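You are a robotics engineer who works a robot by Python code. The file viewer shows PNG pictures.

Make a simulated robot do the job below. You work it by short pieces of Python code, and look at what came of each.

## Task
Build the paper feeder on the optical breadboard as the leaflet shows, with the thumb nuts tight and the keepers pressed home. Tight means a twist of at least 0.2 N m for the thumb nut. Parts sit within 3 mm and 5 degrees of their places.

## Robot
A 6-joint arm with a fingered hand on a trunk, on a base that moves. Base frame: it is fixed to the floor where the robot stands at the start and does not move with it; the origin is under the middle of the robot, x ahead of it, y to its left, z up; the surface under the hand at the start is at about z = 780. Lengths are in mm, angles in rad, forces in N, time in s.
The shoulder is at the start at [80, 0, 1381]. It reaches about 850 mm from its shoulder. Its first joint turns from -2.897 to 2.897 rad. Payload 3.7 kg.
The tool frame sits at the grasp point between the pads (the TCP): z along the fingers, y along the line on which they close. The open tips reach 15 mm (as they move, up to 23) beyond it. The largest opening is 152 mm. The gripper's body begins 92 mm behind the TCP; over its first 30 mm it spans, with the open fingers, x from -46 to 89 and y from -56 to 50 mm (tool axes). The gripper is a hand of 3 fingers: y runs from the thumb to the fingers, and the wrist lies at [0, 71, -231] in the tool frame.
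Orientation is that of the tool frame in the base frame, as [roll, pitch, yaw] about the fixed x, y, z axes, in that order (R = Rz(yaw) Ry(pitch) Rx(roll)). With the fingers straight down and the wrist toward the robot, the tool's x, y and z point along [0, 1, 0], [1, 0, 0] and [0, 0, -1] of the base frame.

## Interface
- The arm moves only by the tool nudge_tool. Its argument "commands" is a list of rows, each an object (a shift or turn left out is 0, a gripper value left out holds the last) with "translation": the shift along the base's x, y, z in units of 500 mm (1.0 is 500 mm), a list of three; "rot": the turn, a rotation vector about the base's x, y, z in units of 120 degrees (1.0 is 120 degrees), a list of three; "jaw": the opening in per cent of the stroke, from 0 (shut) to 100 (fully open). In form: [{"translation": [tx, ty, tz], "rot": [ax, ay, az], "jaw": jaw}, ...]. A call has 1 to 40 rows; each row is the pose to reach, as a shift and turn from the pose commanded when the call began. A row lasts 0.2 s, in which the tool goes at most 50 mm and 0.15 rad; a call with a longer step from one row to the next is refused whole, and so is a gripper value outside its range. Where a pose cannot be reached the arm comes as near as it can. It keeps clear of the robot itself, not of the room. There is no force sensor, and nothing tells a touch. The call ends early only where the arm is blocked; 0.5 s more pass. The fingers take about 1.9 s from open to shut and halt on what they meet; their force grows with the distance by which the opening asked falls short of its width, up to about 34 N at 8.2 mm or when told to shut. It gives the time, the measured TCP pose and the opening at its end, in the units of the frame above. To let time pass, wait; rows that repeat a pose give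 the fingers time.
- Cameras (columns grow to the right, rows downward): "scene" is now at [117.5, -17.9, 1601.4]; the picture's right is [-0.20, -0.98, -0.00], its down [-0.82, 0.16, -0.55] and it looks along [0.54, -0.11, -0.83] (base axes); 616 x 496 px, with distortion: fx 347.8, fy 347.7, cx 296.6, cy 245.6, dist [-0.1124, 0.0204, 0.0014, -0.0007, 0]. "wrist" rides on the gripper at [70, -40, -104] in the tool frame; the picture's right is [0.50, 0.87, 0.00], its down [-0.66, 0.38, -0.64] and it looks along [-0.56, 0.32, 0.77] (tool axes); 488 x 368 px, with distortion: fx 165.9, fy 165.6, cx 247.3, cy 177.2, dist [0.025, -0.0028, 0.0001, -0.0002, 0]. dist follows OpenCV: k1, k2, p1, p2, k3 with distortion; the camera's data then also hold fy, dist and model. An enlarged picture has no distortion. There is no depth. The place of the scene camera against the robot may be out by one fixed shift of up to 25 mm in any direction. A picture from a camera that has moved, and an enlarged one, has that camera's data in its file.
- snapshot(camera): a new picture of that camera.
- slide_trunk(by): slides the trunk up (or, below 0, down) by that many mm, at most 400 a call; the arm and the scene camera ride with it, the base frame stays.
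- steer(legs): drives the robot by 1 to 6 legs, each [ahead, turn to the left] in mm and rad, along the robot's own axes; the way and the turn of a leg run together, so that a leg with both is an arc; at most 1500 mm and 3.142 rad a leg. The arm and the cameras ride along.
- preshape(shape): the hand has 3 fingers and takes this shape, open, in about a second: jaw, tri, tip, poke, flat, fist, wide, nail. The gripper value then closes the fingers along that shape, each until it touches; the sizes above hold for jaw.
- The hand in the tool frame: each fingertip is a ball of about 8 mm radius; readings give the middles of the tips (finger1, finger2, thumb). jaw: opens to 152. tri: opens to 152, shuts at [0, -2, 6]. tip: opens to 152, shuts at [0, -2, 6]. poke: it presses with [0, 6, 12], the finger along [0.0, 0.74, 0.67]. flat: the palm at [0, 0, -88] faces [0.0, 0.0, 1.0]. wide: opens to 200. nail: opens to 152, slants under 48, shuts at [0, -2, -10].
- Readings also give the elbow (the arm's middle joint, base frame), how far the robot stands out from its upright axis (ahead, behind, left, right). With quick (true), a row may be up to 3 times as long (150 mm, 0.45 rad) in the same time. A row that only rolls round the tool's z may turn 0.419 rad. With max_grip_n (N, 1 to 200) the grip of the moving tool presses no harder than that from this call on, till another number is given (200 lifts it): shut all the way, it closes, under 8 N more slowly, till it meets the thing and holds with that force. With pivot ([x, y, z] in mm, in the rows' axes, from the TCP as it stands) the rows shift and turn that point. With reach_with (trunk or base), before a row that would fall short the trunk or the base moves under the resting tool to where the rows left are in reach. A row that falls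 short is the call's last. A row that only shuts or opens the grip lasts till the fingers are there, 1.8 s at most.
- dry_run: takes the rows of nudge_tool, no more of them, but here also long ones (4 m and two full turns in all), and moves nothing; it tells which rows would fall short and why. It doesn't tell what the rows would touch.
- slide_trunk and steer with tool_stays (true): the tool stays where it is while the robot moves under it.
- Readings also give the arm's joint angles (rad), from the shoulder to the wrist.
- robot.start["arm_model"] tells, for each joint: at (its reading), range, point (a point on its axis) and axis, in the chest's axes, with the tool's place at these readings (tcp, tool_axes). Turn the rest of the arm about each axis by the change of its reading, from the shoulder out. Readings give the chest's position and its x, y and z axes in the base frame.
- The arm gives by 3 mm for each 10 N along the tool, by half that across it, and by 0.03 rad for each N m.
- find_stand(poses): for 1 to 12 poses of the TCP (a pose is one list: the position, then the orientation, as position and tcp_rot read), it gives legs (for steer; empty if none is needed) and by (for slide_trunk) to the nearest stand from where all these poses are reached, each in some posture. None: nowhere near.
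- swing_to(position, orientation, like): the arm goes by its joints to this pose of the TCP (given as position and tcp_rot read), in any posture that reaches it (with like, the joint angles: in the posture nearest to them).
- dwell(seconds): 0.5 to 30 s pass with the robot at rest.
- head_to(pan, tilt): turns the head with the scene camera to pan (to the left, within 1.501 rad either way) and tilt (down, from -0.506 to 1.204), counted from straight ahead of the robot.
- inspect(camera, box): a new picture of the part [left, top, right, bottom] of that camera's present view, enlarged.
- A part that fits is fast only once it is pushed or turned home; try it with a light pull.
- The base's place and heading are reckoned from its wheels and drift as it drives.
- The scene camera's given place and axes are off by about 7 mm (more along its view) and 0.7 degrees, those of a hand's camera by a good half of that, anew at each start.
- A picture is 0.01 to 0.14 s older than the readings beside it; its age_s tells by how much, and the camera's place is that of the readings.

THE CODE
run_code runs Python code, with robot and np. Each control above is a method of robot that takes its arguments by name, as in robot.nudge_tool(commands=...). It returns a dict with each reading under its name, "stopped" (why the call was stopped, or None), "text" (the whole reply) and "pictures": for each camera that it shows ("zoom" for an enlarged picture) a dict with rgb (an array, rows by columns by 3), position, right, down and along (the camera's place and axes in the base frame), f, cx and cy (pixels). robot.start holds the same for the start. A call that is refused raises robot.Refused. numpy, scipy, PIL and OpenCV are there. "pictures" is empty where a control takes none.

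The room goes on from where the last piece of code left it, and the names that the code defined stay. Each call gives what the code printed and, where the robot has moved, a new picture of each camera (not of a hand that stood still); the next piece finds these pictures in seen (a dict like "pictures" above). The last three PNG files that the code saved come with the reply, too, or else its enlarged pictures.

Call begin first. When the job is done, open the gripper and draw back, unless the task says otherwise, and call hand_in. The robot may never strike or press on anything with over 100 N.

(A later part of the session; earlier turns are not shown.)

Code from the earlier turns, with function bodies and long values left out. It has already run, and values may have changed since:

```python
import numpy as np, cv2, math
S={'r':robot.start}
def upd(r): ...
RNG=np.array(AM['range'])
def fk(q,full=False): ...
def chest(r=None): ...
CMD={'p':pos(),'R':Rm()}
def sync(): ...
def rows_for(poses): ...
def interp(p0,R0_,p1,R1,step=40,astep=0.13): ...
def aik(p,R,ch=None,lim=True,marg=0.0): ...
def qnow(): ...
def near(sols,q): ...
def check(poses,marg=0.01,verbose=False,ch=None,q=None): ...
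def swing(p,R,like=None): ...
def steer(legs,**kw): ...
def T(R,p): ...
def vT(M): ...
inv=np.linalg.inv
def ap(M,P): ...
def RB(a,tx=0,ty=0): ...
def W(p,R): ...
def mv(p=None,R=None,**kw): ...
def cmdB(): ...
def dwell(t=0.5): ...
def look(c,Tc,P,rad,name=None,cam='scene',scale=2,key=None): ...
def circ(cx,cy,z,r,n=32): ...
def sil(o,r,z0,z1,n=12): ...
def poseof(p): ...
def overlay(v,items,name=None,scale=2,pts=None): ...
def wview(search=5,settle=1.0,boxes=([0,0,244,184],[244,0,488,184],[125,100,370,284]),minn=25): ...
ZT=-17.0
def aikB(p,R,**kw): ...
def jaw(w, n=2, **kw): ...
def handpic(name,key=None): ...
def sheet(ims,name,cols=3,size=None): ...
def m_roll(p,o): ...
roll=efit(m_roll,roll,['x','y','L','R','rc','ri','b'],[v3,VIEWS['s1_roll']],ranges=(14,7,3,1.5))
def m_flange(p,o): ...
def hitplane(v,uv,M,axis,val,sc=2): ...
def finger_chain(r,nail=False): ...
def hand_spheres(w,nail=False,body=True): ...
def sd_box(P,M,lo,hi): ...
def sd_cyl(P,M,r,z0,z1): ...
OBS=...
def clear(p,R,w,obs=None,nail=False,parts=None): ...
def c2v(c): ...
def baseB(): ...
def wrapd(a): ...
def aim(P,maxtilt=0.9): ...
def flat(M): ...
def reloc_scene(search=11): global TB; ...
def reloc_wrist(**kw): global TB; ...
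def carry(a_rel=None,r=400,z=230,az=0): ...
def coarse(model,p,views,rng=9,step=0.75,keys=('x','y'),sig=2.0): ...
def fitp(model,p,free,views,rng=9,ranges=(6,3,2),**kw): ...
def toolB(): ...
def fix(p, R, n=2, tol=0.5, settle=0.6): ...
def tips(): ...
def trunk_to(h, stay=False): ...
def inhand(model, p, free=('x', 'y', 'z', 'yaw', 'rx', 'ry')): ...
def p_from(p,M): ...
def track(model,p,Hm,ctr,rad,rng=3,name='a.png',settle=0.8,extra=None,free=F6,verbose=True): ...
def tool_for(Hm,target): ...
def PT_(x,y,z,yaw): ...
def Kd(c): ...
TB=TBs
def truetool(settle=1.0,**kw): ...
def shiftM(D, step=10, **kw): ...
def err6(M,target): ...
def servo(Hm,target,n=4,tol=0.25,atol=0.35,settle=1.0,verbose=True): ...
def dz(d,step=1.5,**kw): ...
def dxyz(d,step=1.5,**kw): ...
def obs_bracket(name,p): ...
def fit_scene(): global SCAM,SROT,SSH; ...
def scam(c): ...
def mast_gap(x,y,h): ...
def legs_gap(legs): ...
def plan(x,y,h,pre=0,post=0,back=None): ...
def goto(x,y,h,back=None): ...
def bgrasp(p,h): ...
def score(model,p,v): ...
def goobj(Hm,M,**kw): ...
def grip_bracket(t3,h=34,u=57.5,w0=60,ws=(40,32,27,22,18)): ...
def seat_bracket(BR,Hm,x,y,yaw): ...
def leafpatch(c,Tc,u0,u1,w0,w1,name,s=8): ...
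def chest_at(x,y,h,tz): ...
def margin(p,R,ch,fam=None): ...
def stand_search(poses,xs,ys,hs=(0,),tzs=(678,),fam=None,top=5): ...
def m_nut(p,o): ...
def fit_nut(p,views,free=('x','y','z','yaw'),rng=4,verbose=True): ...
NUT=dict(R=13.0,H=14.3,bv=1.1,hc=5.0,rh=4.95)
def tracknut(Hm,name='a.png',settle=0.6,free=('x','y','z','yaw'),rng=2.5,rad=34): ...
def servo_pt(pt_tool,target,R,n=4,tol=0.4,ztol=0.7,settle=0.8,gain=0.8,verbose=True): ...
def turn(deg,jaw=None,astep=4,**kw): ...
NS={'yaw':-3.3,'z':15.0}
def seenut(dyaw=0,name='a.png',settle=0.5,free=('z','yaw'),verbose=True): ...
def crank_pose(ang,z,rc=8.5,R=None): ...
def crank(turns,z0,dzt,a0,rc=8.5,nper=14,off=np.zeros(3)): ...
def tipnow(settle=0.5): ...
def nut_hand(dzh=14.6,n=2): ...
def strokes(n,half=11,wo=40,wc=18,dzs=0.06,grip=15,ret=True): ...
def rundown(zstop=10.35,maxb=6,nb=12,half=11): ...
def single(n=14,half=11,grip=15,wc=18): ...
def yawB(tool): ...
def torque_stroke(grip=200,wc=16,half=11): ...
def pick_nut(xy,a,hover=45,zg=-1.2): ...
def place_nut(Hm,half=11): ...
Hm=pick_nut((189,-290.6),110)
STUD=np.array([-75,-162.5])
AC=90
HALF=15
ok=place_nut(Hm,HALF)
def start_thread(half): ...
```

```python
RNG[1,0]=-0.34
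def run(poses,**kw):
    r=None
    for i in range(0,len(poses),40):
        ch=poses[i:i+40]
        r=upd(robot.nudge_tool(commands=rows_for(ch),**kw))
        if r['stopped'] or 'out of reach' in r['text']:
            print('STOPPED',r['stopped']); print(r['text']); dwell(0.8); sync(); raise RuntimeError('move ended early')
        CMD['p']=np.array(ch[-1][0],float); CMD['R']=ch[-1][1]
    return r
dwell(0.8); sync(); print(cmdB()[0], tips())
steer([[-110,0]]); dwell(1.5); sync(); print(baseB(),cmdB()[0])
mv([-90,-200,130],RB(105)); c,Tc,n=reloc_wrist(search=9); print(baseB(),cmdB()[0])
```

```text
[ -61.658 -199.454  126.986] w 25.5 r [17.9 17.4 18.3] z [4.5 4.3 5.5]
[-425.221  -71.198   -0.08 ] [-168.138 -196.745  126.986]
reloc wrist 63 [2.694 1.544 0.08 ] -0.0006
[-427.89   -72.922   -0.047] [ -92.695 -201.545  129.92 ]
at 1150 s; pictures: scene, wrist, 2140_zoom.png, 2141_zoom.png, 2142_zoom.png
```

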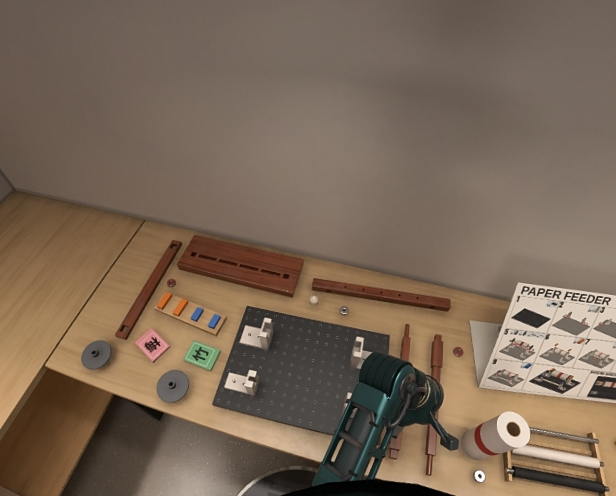

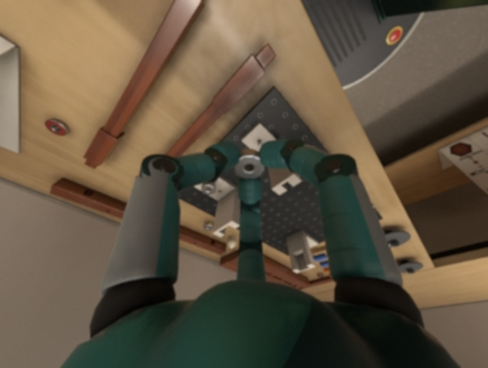

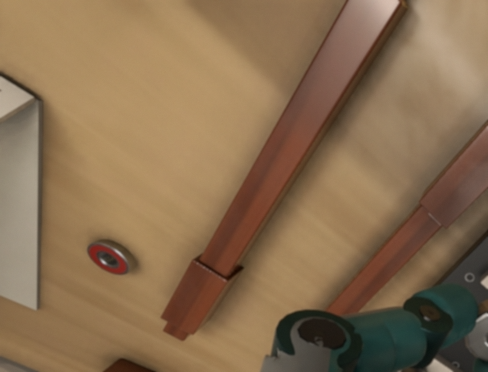

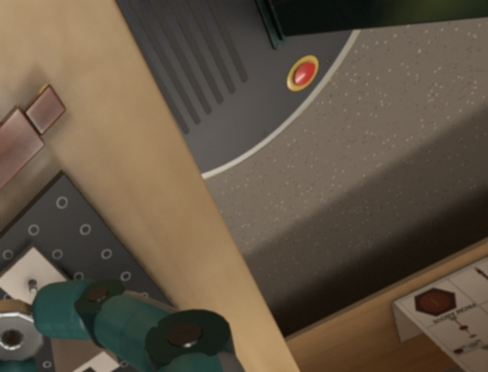

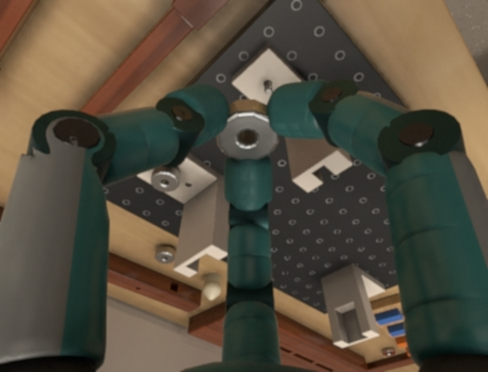

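```python
wview.__defaults__=(5,1.0,([0,0,244,184],[244,0,488,184],[125,100,370,284]),14)
def start_thread(half):
    turn(-2*half); seenut(-2*half+2); dz(2.0); jaw(42,n=3); turn(half,astep=7); seenut(0)
ok=place_nut(Hm,HALF)
if ok:
    start_thread(HALF)
    nut_hand(15.2); strokes(3,half=HALF); seenut(0)
    torque_stroke(200,0,half=11)
```

```text
reloc wrist 53 [-1.144 -0.53   0.838] 0.0
nut 247 {'x': -74.27, 'y': -163.36, 'z': 38.18, 'yaw': 3.13}
in hand [ 0.047 -0.516 14.897  0.324 -3.125  0.001] w 25.5 r [17.9 17.4 18.3] z [4.5 4.3 5.5]
HN [-0.085 -0.434 15.109]
 servo 53 [ 0.85 -0.76 14.48] [-0.11  0.15  0.02]
 servo 46 [-0.29 -0.84 -0.55] [-0.11  0.16  0.02]
 servo 47 [-0.27 -0.85  0.22] [-0.11  0.16  0.02]
 servo 49 [ 0.53  0.37 -0.01] [-0.11  0.19  0.02]
20 [ 0.24  0.31 19.52]
17 [ 0.39  0.02 16.73]
14.5 [ 0.05 -0.28 14.21]
12 [ 0.21 -0.11 13.75]
nut z 13.69 yaw -4.1 (284) xy [ 0.1 -0. ] tool [-0.03  0.27 28.82] a 104.9 n 41 w 25.6 r [17.9 17.4 18.3] z [4.5 4.3 5.5]
nut z 13.91 yaw -25.7 (245) xy [-0.   -0.07] tool [ 0.09  0.15 28.69] a 75.2 n 53 w 25.7 r [17.9 17.4 18.3] z [4.5 4.3 5.3]
nut z 14.01 yaw -26.6 (455) xy [-0.   -0.12] tool [ 0.33  0.58 28.42] a 89.9 n 57 w 42.1 r [28.7 28.2 29. ] z [6.4 6.  6.4]
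nut z 13.76 yaw -24.7 (434) xy [ 0.   -0.12] tool [ 0.18 -0.16 29.15] a 89.9 n 58 w 41.1 r [28.5 28.1 27.6] z [5.4 5.7 7. ]
yaw open 100.69 shut 100.65 end 79.14 freed 79.11 springback 0.03 deg = 0.02 Nm; nut turned -20.6 z 13.66 | w 21.5 r [18.2 17.3 18.4] z [5.3 4.7 5.7] [ 29.  151.4 -89.4]
at 1203 s; pictures: scene, wrist, a.png
```

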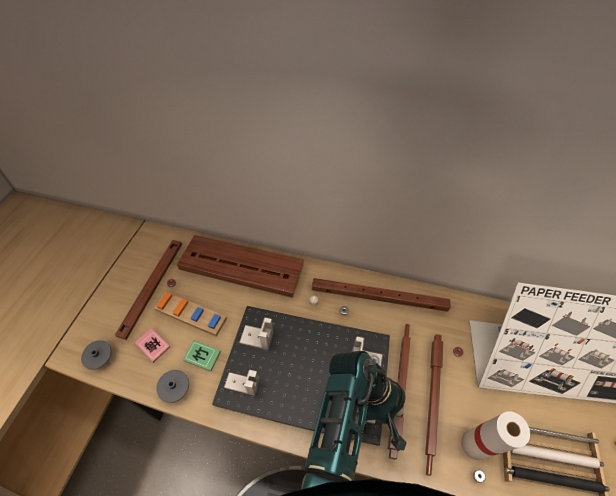

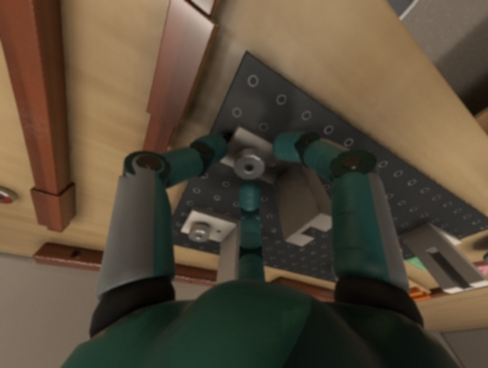

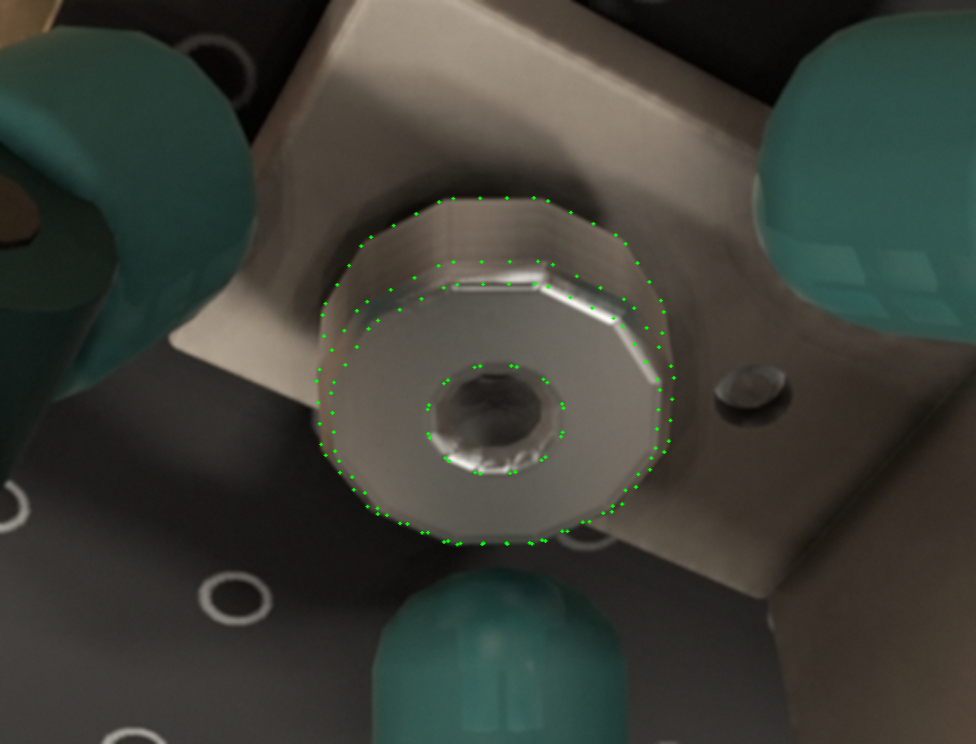

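```python
def rundown(half,maxb=7,nb=12):
    for b in range(maxb):
        z0=NS['z']
        if z0<10.12: break
        n=int(np.clip((z0-9.95)/(half*2*0.95/360)+1,2,nb))
        nut_hand(max(15.3,25.6-NS['z']),n=1); strokes(n,half=half,dzs=half*2/380)
        seenut(0)
        if z0-NS['z']<0.25*n*half*2/360 and n>4: print('little progress'); break
def tighten(half=11,nmax=14):
    nut_hand(max(15.3,25.6-NS['z']),n=1); good=0
    for i in range(nmax):
        d,sb=torque_stroke(200,0,half)
        if np.radians(sb)/0.03>0.31: good+=1
        if good>=4 or (good>=2 and abs(d)<2): break
rundown(HALF); tighten()
```

```text
nut z 12.75 yaw -62.7 (442) xy [-0.02 -0.13] tool [-0.05 -0.6  28.27] a 90.0 n 55 w 40.2 r [28.6 28.7 28.1] z [5.  6.2 5.6]
nut z 11.75 yaw -53.1 (459) xy [ 0.  -0.1] tool [-0.63  0.55 27.28] a 89.9 n 53 w 40.6 r [27.2 27.7 28.1] z [5.8 6.2 5.6]
nut z 10.81 yaw -69.6 (465) xy [-0.   -0.11] tool [ 0.64 -0.29 26.67] a 90.2 n 52 w 39.8 r [28.1 28.2 28.1] z [6.5 5.9 5.6]
nut z 10.05 yaw -76.0 (460) xy [ 0.   -0.11] tool [ 0.13  0.07 25.33] a 89.9 n 55 w 40.4 r [28.1 27.5 28.1] z [6.5 6.  5.6]
yaw open 101.17 shut 101.14 end 79.66 freed 79.21 springback 0.45 deg = 0.26 Nm; nut turned -13.7 z 10.00 | w 24.6 r [15.5 17.8 17.8] z [5.  5.3 4.8] [ 32.4 149.7 -89.4]
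yaw open 101.10 shut 101.11 end 79.68 freed 79.21 springback 0.47 deg = 0.27 Nm; nut turned -14.1 z 9.99 | w 24.4 r [18.5 16.8 16.7] z [5.3 5.2 3.2] [ 29.9 146.9 -90.7]
yaw open 100.89 shut 100.93 end 79.40 freed 79.04 springback 0.36 deg = 0.21 Nm; nut turned -15.4 z 9.96 | w 21.1 r [18.4 16.4 17. ] z [5.6 5.3 5. ] [ 28.5 151.3 -91.3]
yaw open 100.68 shut 100.72 end 79.41 freed 79.03 springback 0.38 deg = 0.22 Nm; nut turned -8.4 z 9.97 | w 22.3 r [17.5 18.3 16. ] z [4.  4.5 5.3] [ 34.1 150.9 -89.6]
yaw open 100.75 shut 100.88 end 79.72 freed 78.98 springback 0.74 deg = 0.43 Nm; nut turned -9.1 z 9.98 | w 25.3 r [15.  21.6 14.7] z [3.8 3.  3.6] [ 29.5 151.2 -91.2]
yaw open 100.81 shut 100.77 end 79.96 freed 79.18 springback 0.78 deg = 0.45 Nm; nut turned -7.4 z 9.97 | w 23.0 r [17.9 18.7 17. ] z [4.7 5.7 5.4] [ 31.7 150.1 -91. ]
yaw open 100.94 shut 100.96 end 79.73 freed 79.09 springback 0.64 deg = 0.37 Nm; nut turned -3.7 z 9.95 | w 22.6 r [17.8 18.  16. ] z [4.9 4.7 4.2] [ 32.3 152.2 -89.6]
yaw open 100.81 shut 100.91 end 79.76 freed 79.15 springback 0.62 deg = 0.36 Nm; nut turned -0.3 z 9.93 | w 21.4 r [18.1 18.5 16.2] z [5.  5.1 5.3] [ 31.2 151.6 -92.1]
at 1498 s; pictures: scene, wrist, a.png
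```

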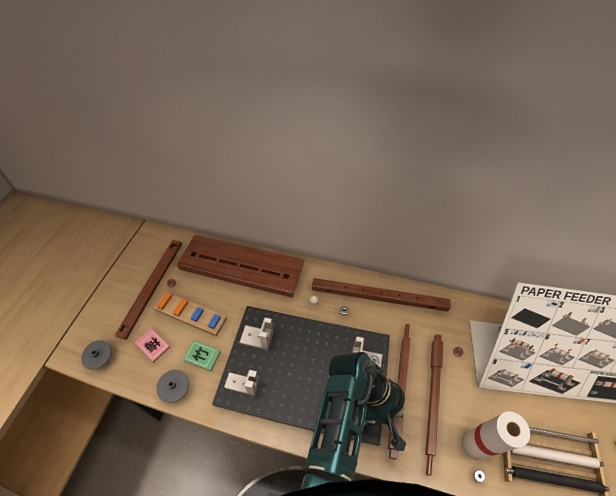

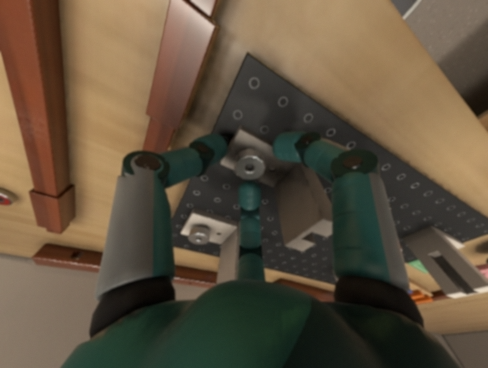

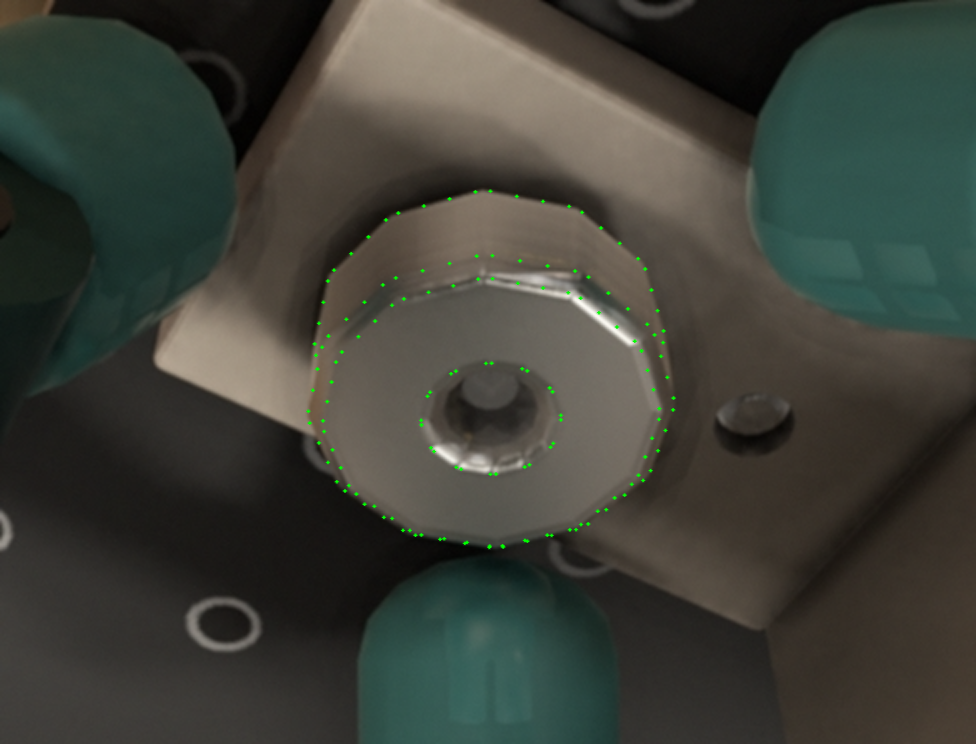

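```python
dz(85,step=20); mv([-110,-230,200],RB(100)); trunk_to(678)
ROLL=dict(L=180,R=33,rc=14.35,ri=12.75,b=14.9)
roll=dict(roll,**ROLL); roll.update(rx=0,ry=0,yaw=0)
R=RB(75); mv([-92,-424,215],R,jaw=100*98/152)
c,Tc,n=wview(); print(n); v=look(c,Tc,[-92,-424,150],60,None,'wrist')
def m_rolltop(p,o):
    E=[circ(0,0,p['L'],p['R'],48),circ(0,0,p['L'],p['rc'],24),circ(0,0,p['L']/2+p['b'],p['R'],48),circ(0,0,p['L']/2-p['b'],p['R'],48)]+sil(o,p['R'],0,p['L'],30)
    return E,[('c',p['R'],0,p['L'])]
q=fitp(m_rolltop,roll,['x','y','z'],[v],rng=5); _=overlay(v,[(m_rolltop,q)],'a.png')
```

```text
52
fit n [144] med 0.18 x=-91.22(0.05) y=-424.11(0.02) z=-18.71(0.11)
at 1505 s; pictures: scene, wrist, a.png
```

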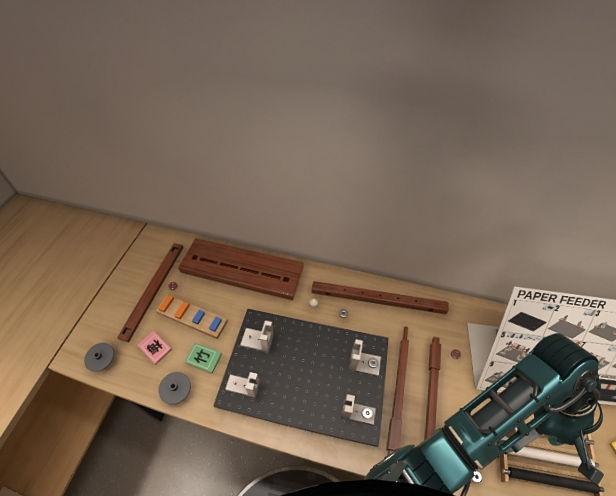

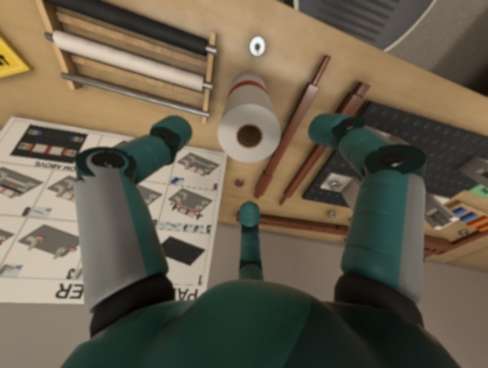

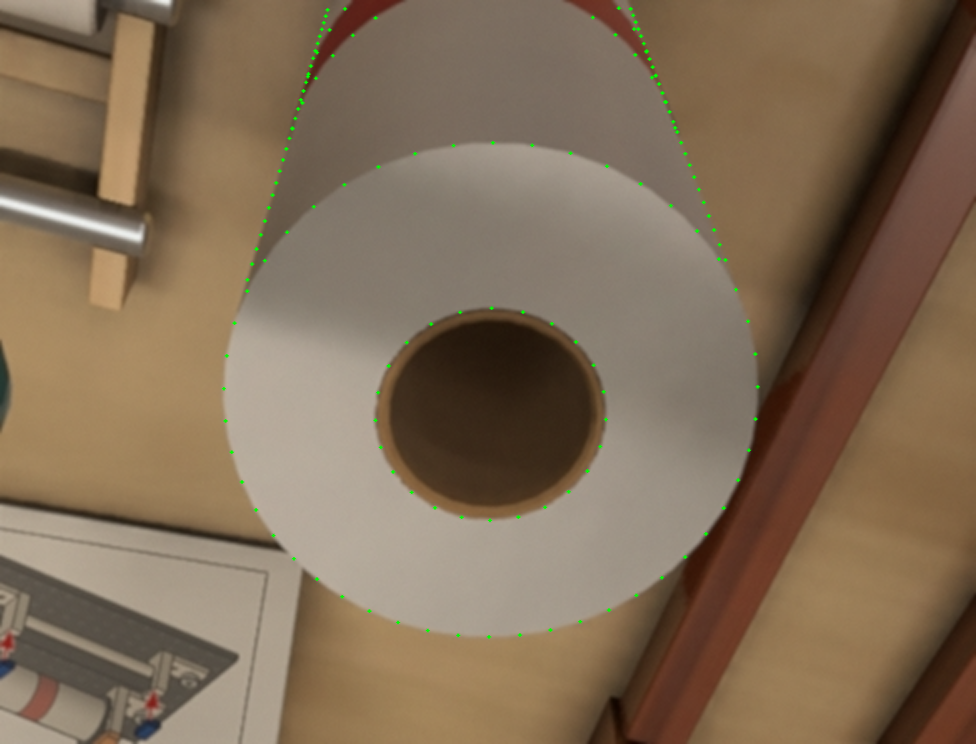

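```python
def path_ok(pts,start=None,q=None):
    p,R=start or cmdB(); ps=[]
    for a,b in pts: ps+=interp(np.array(p,float),R,np.array(a,float),b,20,0.08); p,R=a,b
    return check([W(a,b) for a,b in ps],q=q,marg=0.02)
g=np.array([q['x']-0.5,q['y'],163-28+6.]); R=RB(85)
route=[(g+[0,0,112],R),([-20,-230,253],RB(112)),([20,-60,253],RB(135)),([20,0,235],RB(140)),([0,0,170],RB(140))]
print(path_ok([(g,R)]+route))
mv(g+[0,0,45],R); mv(g,R,step=12); servo_pt(np.zeros(3),g,R,n=1,tol=0.8,ztol=1.5)
for w in (80,72,66,60,56): jaw(w,max_grip_n=25); dwell(0.5); print(w,tips())
Hm=inv(T(R,g))@poseof(dict(q,z=ZT))
dz(12,step=3); q2,Hm,tool,n,v=track(m_rolltop,ROLL,Hm,[0,0,160],62,free=['x','y','z','rx','ry']); print(tips())
```

```text
True
 servo 22 [0.75 0.26 1.22] [-0.11 -0.17  0.07]
80 w 79.2 r [49.  48.  48.2] z [5.4 5.5 6. ]
72 w 70.9 r [44.8 44.  45.4] z [5.7 5.4 6.1]
66 w 67.1 r [41.5 41.6 41.9] z [5.3 6.3 5.9]
60 w 62.1 r [38.7 38.6 38.6] z [6.4 6.3 5.8]
56 w 61.0 r [38.3 36.8 37.8] z [5.7 5.8 5.3]
fit n [111] med 0.19 x=-92.92(0.19) y=-423.26(0.13) z=-6.60(0.07) rx=-0.05(0.04) ry=-0.02(0.06)
w 61.0 r [38.3 36.8 37.8] z [5.7 5.8 5.3]
at 1518 s; pictures: scene, wrist, a.png
```

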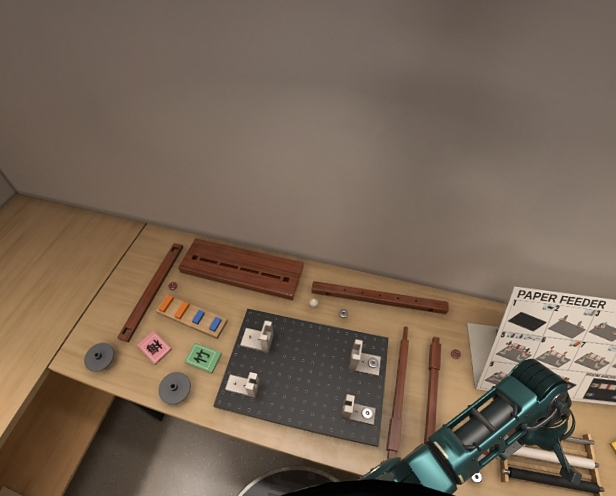

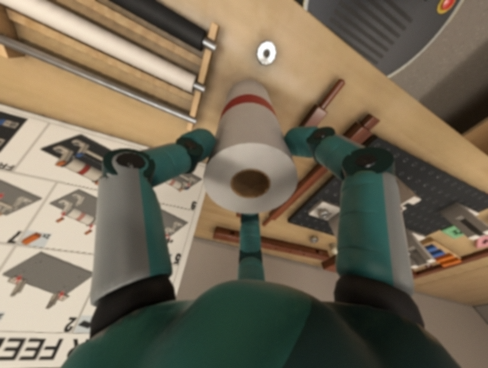

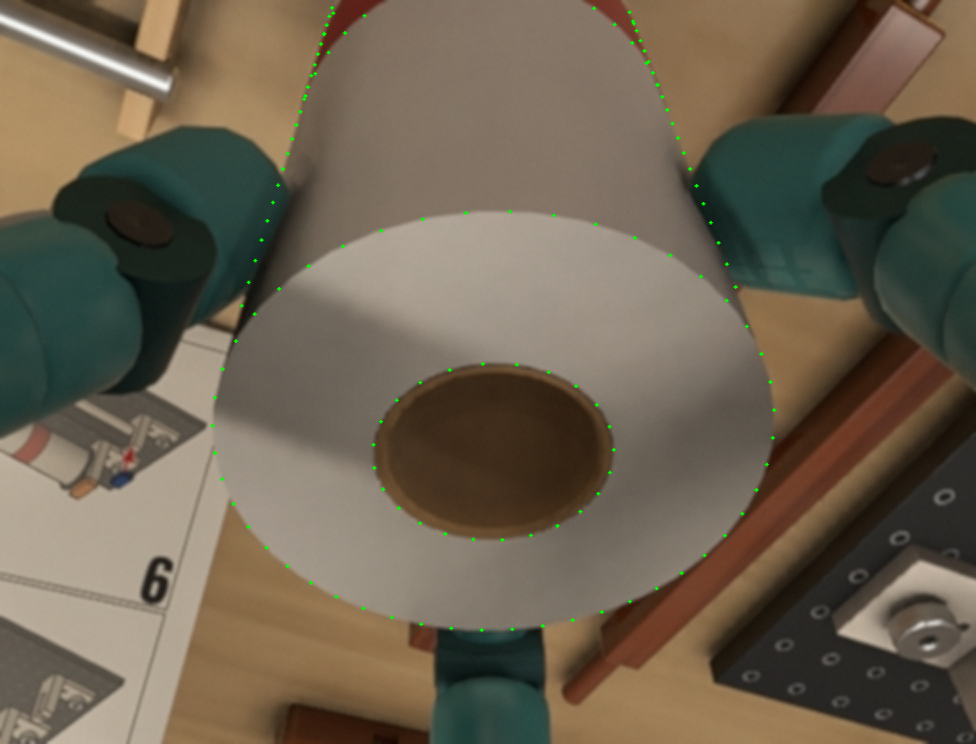

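```python
for a,b in route: mv(a,b,step=18,astep=0.08)
c,Tc,n=reloc_wrist()
q2,Hm,tool,n,v=track(m_rolltop,ROLL,Hm,[0,0,160],62,free=['x','y','z','rx','ry'],settle=0); print(tips())
M=servo(Hm,T(poseof(dict(q2,rx=0,ry=0))[:3,:3],[0,0,4]),n=2,tol=1.5,atol=0.5)
dz(-M[2,3]-0.7,step=1.2); tool,k=truetool(); print(err6(tool@Hm,np.eye(4)))
jaw(66,n=3); jaw(96,n=3); print(tips()); dz(65,step=15)
c,Tc,n=wview(); v=look(c,Tc,[0,0,165],60,None,'wrist'); roll=fitp(m_rolltop,dict(roll,x=0,y=0,z=0),['x','y','z'],[v],rng=4); _=overlay(v,[(m_rolltop,roll)],'a.png')
OBS['roll']=('c',poseof(roll),33,0,180)
```

```text
reloc wrist 63 [ 0.623 -0.839 -0.736] 0.0001
fit n [112] med 0.13 x=-1.04(0.10) y=0.72(0.14) z=11.38(0.08) rx=0.28(0.04) ry=-0.10(0.05)
w 60.9 r [38.3 36.8 38. ] z [5.7 5.8 5.8]
 servo 63 [-1.03  0.72  7.42  0.25  0.17  0.  ]
 servo 63 [-0.27 -0.64 -0.11 -0.25  0.07  0.  ]
[-0.133 -0.508 -0.011 -0.211  0.183 54.874]
w 95.3 r [56.6 55.4 55.9] z [6.  5.5 5.4]
fit n [142] med 0.17 x=-0.19(0.02) y=-0.32(0.04) z=0.04(0.09)
at 1539 s; pictures: scene, wrist, a.png
```

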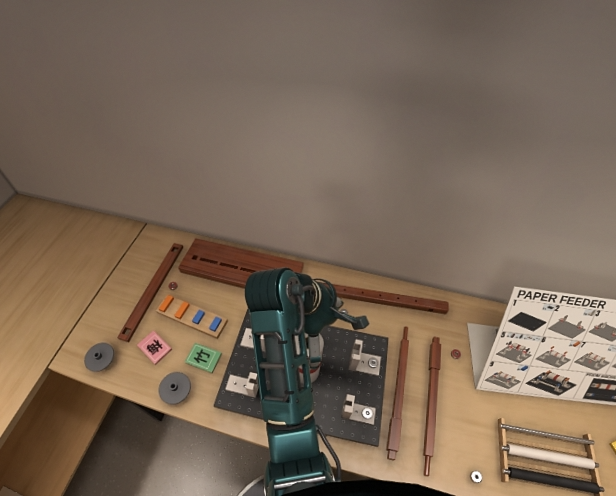

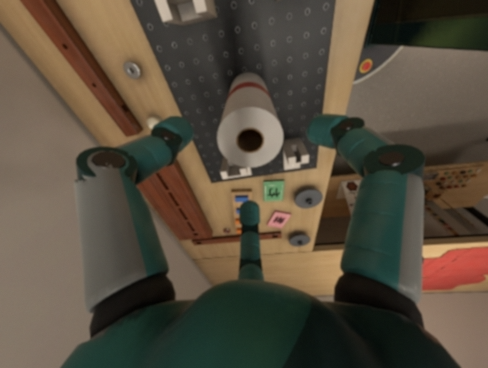

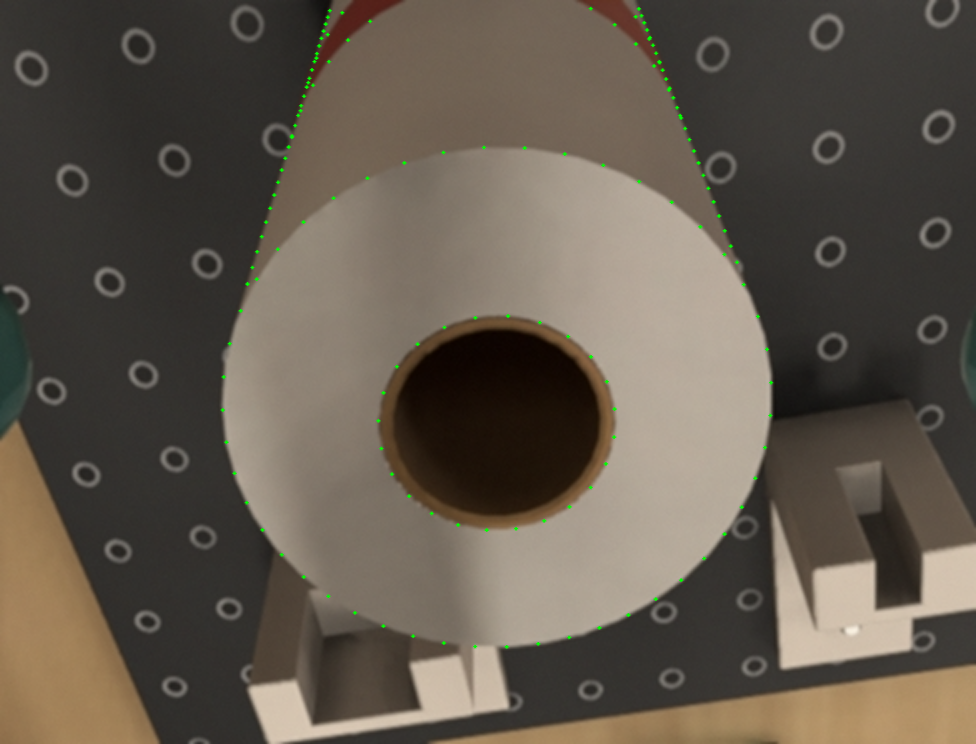

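```python
GUARD=['roll','leaf','wall']
def arm_pts(q,ch=None):
    c,C=ch or chest(); p,R,pts,axs=fk(q,True); P=ap(inv(TB),c+pts@C.T)
    return np.array([P[2]+(P[4]-P[2])*t for t in np.linspace(0,1,8)]+[P[1]+(P[2]-P[1])*t for t in np.linspace(0.3,1,4)])
def guard(poses,w=None,keys=None,ch=None,q=None):
    ob={k:OBS[k] for k in (keys or GUARD) if k in OBS}; q=qnow() if q is None else q; worst=(1e9,)
    w=S['r']['width'] if w is None else w
    for ps in poses:
        M=inv(TB)@T(ps[1],ps[0]); cl=clear(M[:3,3],M[:3,:3],w,ob)
        for k,v in cl.items(): worst=min(worst,(v[0],k,v[1],tuple(np.round(M[:3,3]))))
        s=near([x for x in aik(ps[0],ps[1],ch) if x[3]>0.23],q)
        if s is not None:
            q=s; P=arm_pts(s,ch)
            for k,o in ob.items(): worst=min(worst,(round(float(((sd_box(P,*o[1:]) if o[0]=='b' else sd_cyl(P,*o[1:]))-52).min()),1),k,9,tuple(np.round(M[:3,3]))))
    return worst
def move(p=None,R=None,jaw=None,step=35,astep=0.12,hold=0,chk=True,gmin=8,**kw):
    p=CMD['p'] if p is None else np.array(p,float); R=CMD['R'] if R is None else R
    ps=interp(CMD['p'],CMD['R'],p,R,step,astep)
    ps+= [ps[-1]]*hold
    if chk and not check(ps): raise RuntimeError('unreachable')
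    if chk and gmin is not None and GUARD:
        wv=guard(interp(CMD['p'],CMD['R'],p,R,15,0.1),max(S['r']['width'],0 if jaw is None else jaw*1.52))
        if wv[0]<gmin: raise RuntimeError('too close %s'%(wv,))
    return run([(a,b,jaw) for a,b in ps],**kw)
mv([-40,-180,250],RB(120),jaw=100*42/152); mv(*carry(130,420,240,az=-70))
r=swing(*W(*carry(-130,420,240,az=-70))); print(cmdB()[0])
print(aikB([-160,-428,-1],RB(-170)),aikB([-160,-428,45],RB(-170)))
OBS['rack']=('b',np.eye(4),(-165,-725,ZT),(-15,-484,20))
print(clear([-160,-428,-1],RB(-180),42,{'r':OBS['rack']}))
trunk_to(660); mv([-160,-428,130],RB(-180))
Hm=pick_nut((-159.8,-427.6),-180)
```

```text
[-231.916 -390.348  240.   ]
[array([ 1.262,  0.407,  0.   ,  0.709,  0.775, -1.145,  1.36 ])] [array([ 1.262,  0.31 ,  0.   ,  1.065,  0.714, -1.336,  1.545])]
{'r': (14.5, 0)}
nut 425 {'x': -160.12, 'y': -427.28, 'yaw': -0.89}
 servo 0 [-1.38 -0.18  0.8 ] [-0.15  0.12  0.21]
 servo 0 [-0.24  0.29  1.5 ] [-0.15  0.12  0.21]
 servo 0 [ 0.2  -0.66  0.4 ] [-0.15  0.12  0.21]
w 28.4 r [16.3 18.7 18.6] z [3.2 4.4 4.1]
nut 303 {'x': -159.77, 'y': -425.38, 'z': -7.67, 'yaw': 9.09}
in hand [-2.387 -0.003 17.578  2.31  -2.124  0.   ] w 28.9 r [16.3 18.7 18.6] z [3.2 4.4 4.1]
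at 1570 s; pictures: scene, wrist, b.png, a.png
```

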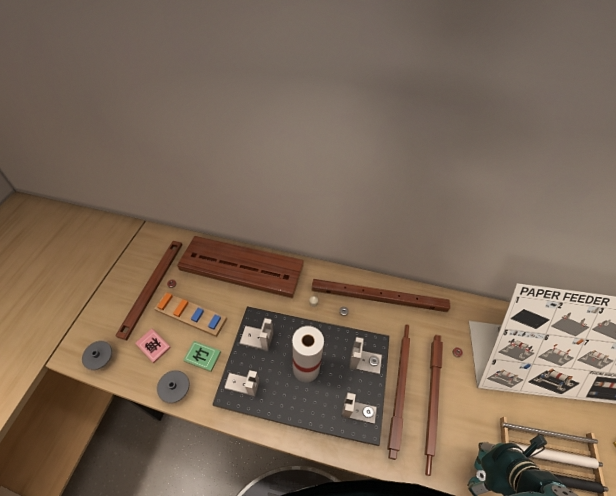

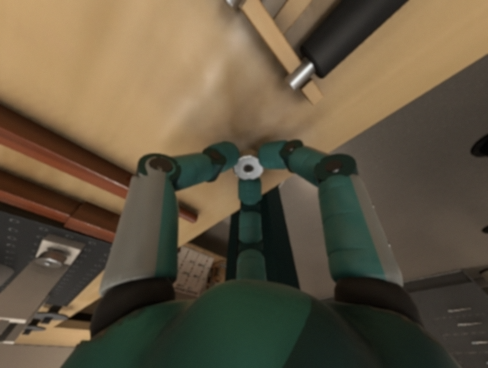

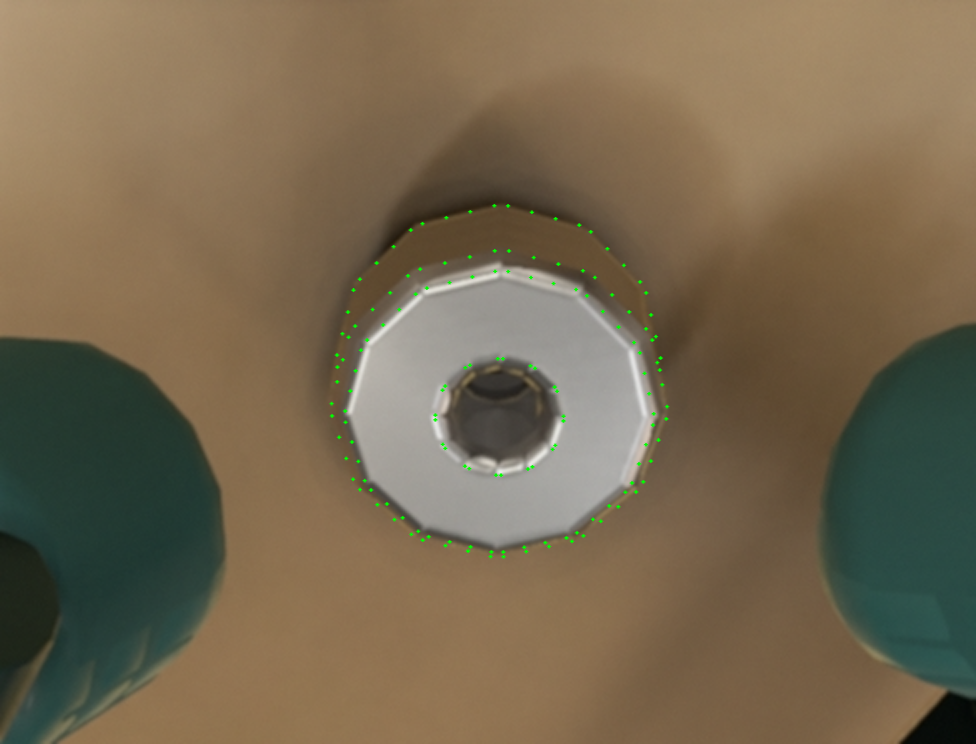

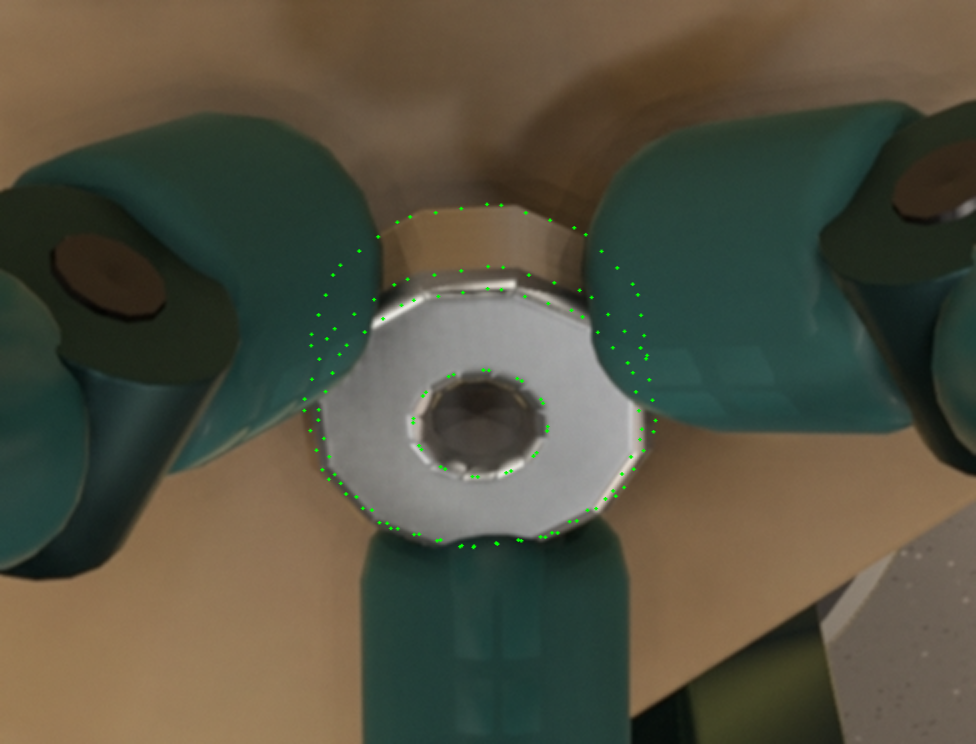

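```python
dz(60,step=20); mv([-160,-400,150],RB(-185)); trunk_to(678)
for az in (-55,-25,5,40): mv(*carry(-132,420,228,az=az))
STUD=np.array([-75,162.5]); AC=-90; HALF=15
print([clear(np.r_[STUD,26],RB(AC+d),42,{'roll':OBS['roll']}) for d in (-15,0,15)])
mv(np.r_[STUD[0],STUD[1]+10,170],RB(-80))
ok=place_nut(Hm,HALF)
```

```text
[{'roll': (74.5, 3)}, {'roll': (65.8, 3)}, {'roll': (60.8, 3)}]
reloc wrist 41 [-0.121  1.179  0.222] 0.0011
nut 250 {'x': -78.06, 'y': 161.46, 'z': 35.61, 'yaw': 114.05}
in hand [-1.655 -0.135 17.382  2.034 -2.389 -0.   ] w 28.7 r [16.  18.2 18.6] z [3.8 3.9 4.1]
HN [-1.088 -0.487 16.474]
 servo 41 [-2.62 -0.56 13.01] [ 0.24 -0.1   0.12]
 servo 34 [ 0.73  0.4  -0.1 ] [ 0.22 -0.06  0.12]
 servo 34 [ 0.77  0.41 -0.1 ] [ 0.22 -0.06  0.12]
 servo 36 [ 0.04 -0.73 -0.34] [ 0.23 -0.08  0.13]
20 [-0.01 -0.54 20.29]
17 [-0.04 -0.49 17.27]
14.5 [-0.01 -0.45 14.29]
12 [-0.32 -0.49 12.53]
nut z 13.93 yaw 123.0 (271) xy [0.05 0.  ] tool [ 0.87 -0.62 29.01] a -75.1 n 28 w 29.1 r [16.  17.  18.6] z [3.8 3.8 4.1]
at 1599 s; pictures: scene, wrist, a.png
```

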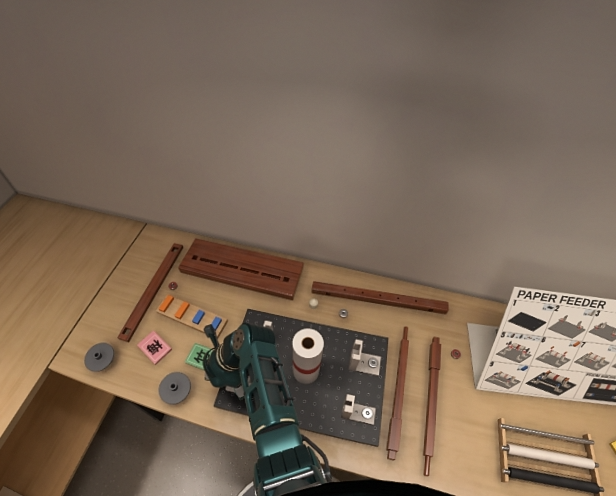

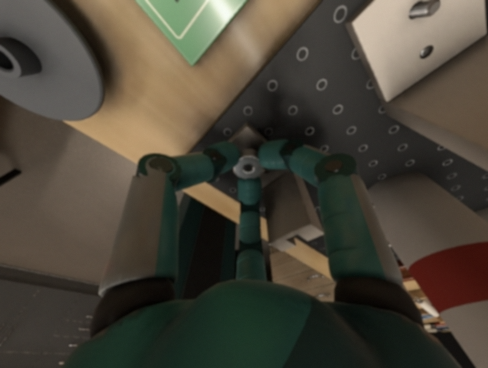

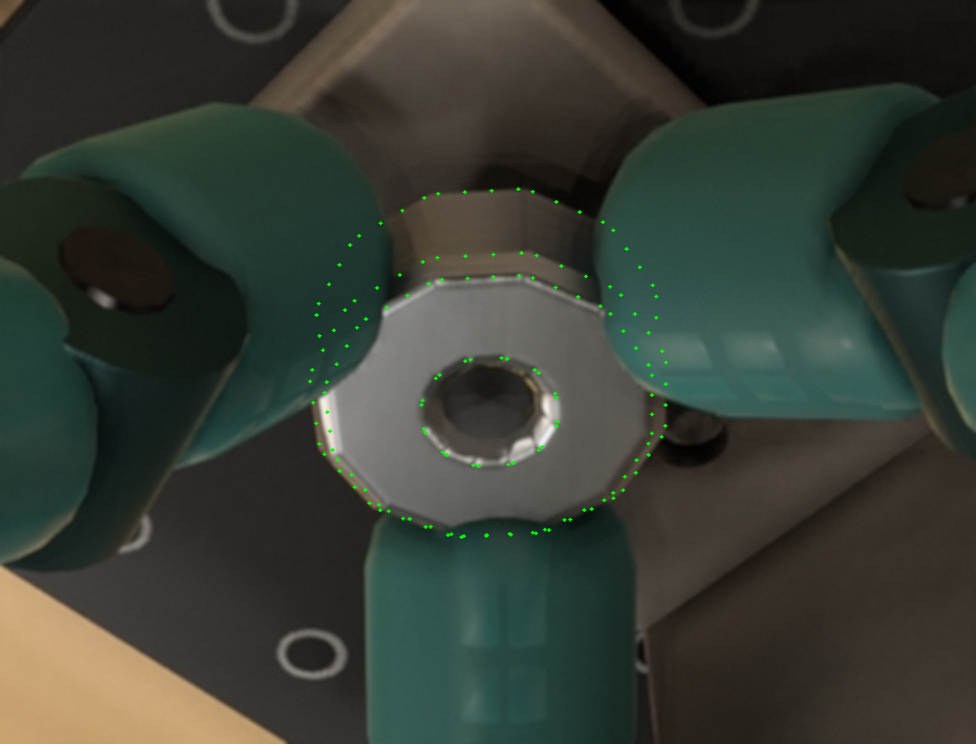

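```python
dz(-1,step=1); start_thread(HALF); rundown(HALF)
if NS['z']<10.25: tighten()
```

```text
nut z 13.99 yaw 93.2 (280) xy [0.02 0.05] tool [ 0.57 -0.81 28.65] a -105.0 n 34 w 29.0 r [16.6 17.  18.6] z [3.6 3.8 4.1]
nut z 13.91 yaw 93.4 (508) xy [0.03 0.02] tool [ 1.5  -0.4  29.35] a -89.9 n 24 w 42.9 r [29.6 29.  30.4] z [6.4 6.9 6.7]
nut z 13.12 yaw 105.0 (500) xy [0.12 0.1 ] tool [-0.04 -0.02 28.31] a -90.1 n 25 w 38.8 r [28.2 26.7 28. ] z [6.5 6.  6.1]
nut z 12.32 yaw 116.3 (514) xy [0.2  0.18] tool [-0.31 -0.15 28.11] a -90.1 n 25 w 39.0 r [28.2 27.7 28. ] z [6.5 6.5 6.1]
nut z 11.03 yaw 128.8 (510) xy [0.01 0.06] tool [-0.05 -0.2  26.94] a -89.9 n 25 w 41.0 r [27.6 27.7 28. ] z [6.1 6.5 6.1]
nut z 10.04 yaw 113.5 (508) xy [0.02 0.01] tool [ 0.11 -0.61 26.43] a -90.1 n 24 w 40.0 r [28.7 27.7 28. ] z [6.  6.5 6.1]
yaw open -79.34 shut -79.35 end -100.80 freed -100.92 springback 0.11 deg = 0.06 Nm; nut turned -22.2 z 10.27 | w 22.2 r [16.8 18.6 16.1] z [5.2 4.7 4.9] [ 31.1 150.7 -89.6]
yaw open -79.26 shut -79.31 end -100.91 freed -101.11 springback 0.21 deg = 0.12 Nm; nut turned -18.1 z 10.08 | w 21.2 r [18.9 18.6 16.2] z [5.7 4.7 4.7] [ 30.2 150.4 -89.6]
yaw open -79.26 shut -79.31 end -100.62 freed -100.89 springback 0.28 deg = 0.16 Nm; nut turned -17.9 z 10.27 | w 19.6 r [17.1 17.5 16.6] z [6.1 6.2 4.9] [ 30.2 149.5 -92.4]
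yaw open -79.05 shut -79.02 end -100.85 freed -101.18 springback 0.32 deg = 0.19 Nm; nut turned -16.6 z 10.11 | w 22.4 r [18.1 18.2 18.2] z [4.6 5.2 5.2] [ 28.4 151.  -89.4]
yaw open -79.35 shut -79.29 end -100.71 freed -101.11 springback 0.41 deg = 0.24 Nm; nut turned -15.3 z 10.03 | w 21.3 r [17.6 19.1 16.8] z [5.1 4.8 5.6] [ 33.  153.2 -89. ]
yaw open -79.05 shut -79.03 end -100.51 freed -100.97 springback 0.46 deg = 0.27 Nm; nut turned -13.7 z 9.96 | w 21.2 r [17.2 18.3 17. ] z [6.  6.3 4.9] [ 30.  150.9 -91.7]
yaw open -79.25 shut -79.18 end -100.34 freed -100.93 springback 0.59 deg = 0.34 Nm; nut turned -13.6 z 10.06 | w 23.1 r [18.6 16.9 17.4] z [4.7 4.9 4.5] [ 30.3 147.8 -88.4]
yaw open -79.24 shut -79.00 end -100.44 freed -101.04 springback 0.59 deg = 0.34 Nm; nut turned -9.1 z 10.14 | w 22.0 r [18.2 17.4 15.8] z [4.8 5.7 4.6] [ 30.8 150.1 -89.6]
yaw open -79.05 shut -78.97 end -100.21 freed -101.10 springback 0.89 deg = 0.52 Nm; nut turned -10.3 z 10.09 | w 22.8 r [18.  16.2 18.2] z [4.9 5.  4.6] [ 27.4 148.4 -91.6]
yaw open -79.29 shut -79.36 end -99.99 freed -100.78 springback 0.79 deg = 0.46 Nm; nut turned -0.7 z 9.93 | w 26.4 r [15.8 22.5 14.3] z [4.1 2.6 4.5] [ 30.5 150.1 -88.4]
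at 1928 s; pictures: scene, wrist, a.png
```

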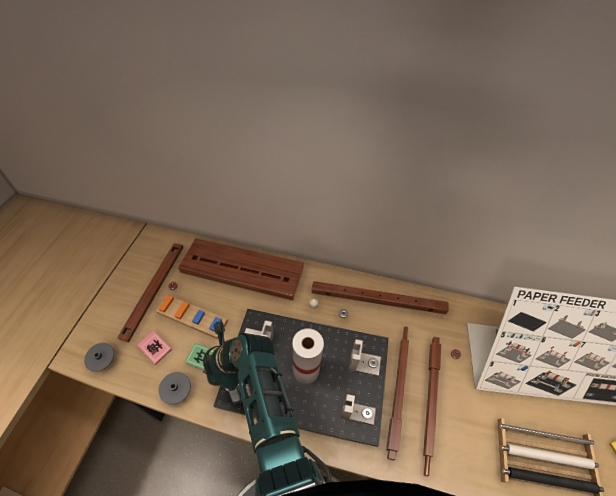

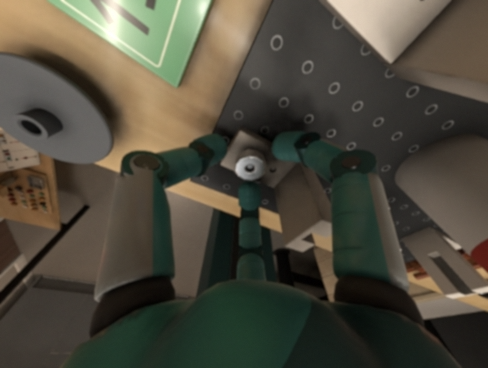

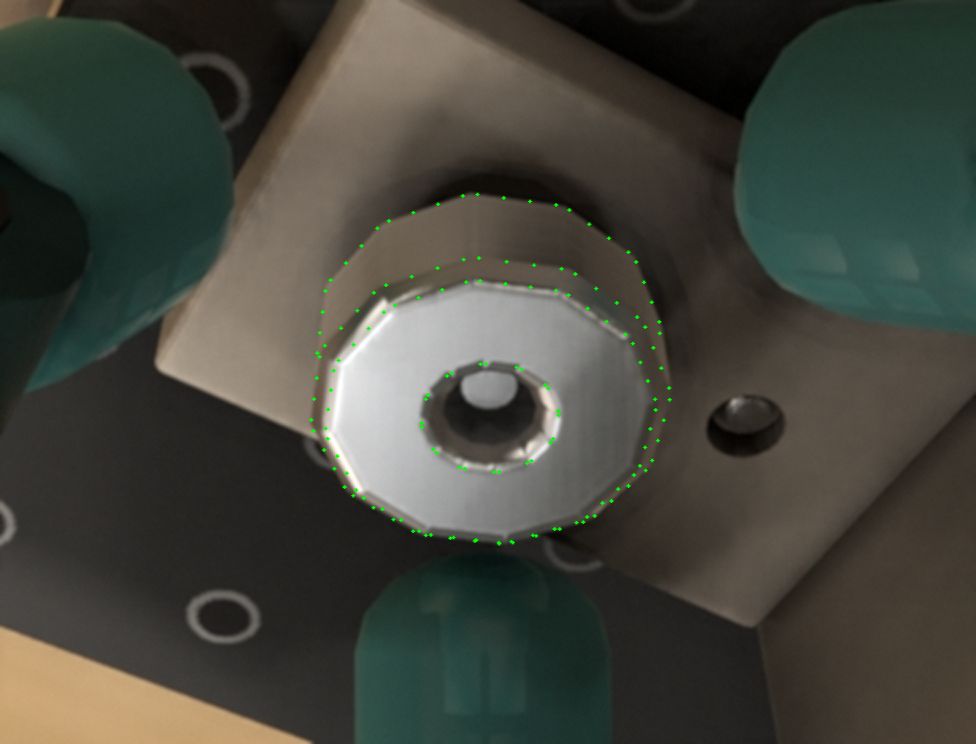

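```python
dz(85,step=20); mv([-90,200,170],RB(-85)); mv(*carry(-132,420,235,az=45))
steer([[100,0]]); dwell(1.5); sync(); print(baseB())
reloc_scene()
mv([110,60,250],RB(-115)); mv([188,-69,240],RB(-135)); trunk_to(635); print(cmdB()[0])
mv([188,-69,100],RB(-135))
Hm=pick_nut((188.2,-68.7),-135)
```

```text
[-329.388  -72.52    -0.19 ]
reloc scene 65 0.008 [-0.753 -1.338 -0.57  -0.001  0.    -0.002]
base [-328.303  -71.765   -0.083]
[189.122 -68.489 200.881]
nut 414 {'x': 187.76, 'y': -69.12, 'yaw': -11.82}
 servo 46 [ 0.3  -0.36  0.01] [ 0.03 -0.16 -0.18]
w 28.5 r [17.1 16.6 18.3] z [3.7 2.8 3.9]
nut 295 {'x': 187.91, 'y': -68.82, 'z': -7.07, 'yaw': -17.97}
in hand [-0.716 -0.361 17.482 -2.962  1.04   0.003] w 28.5 r [17.1 16.6 18.3] z [3.7 2.8 3.9]
at 1958 s; pictures: scene, wrist, loc.png, b.png, a.png
```

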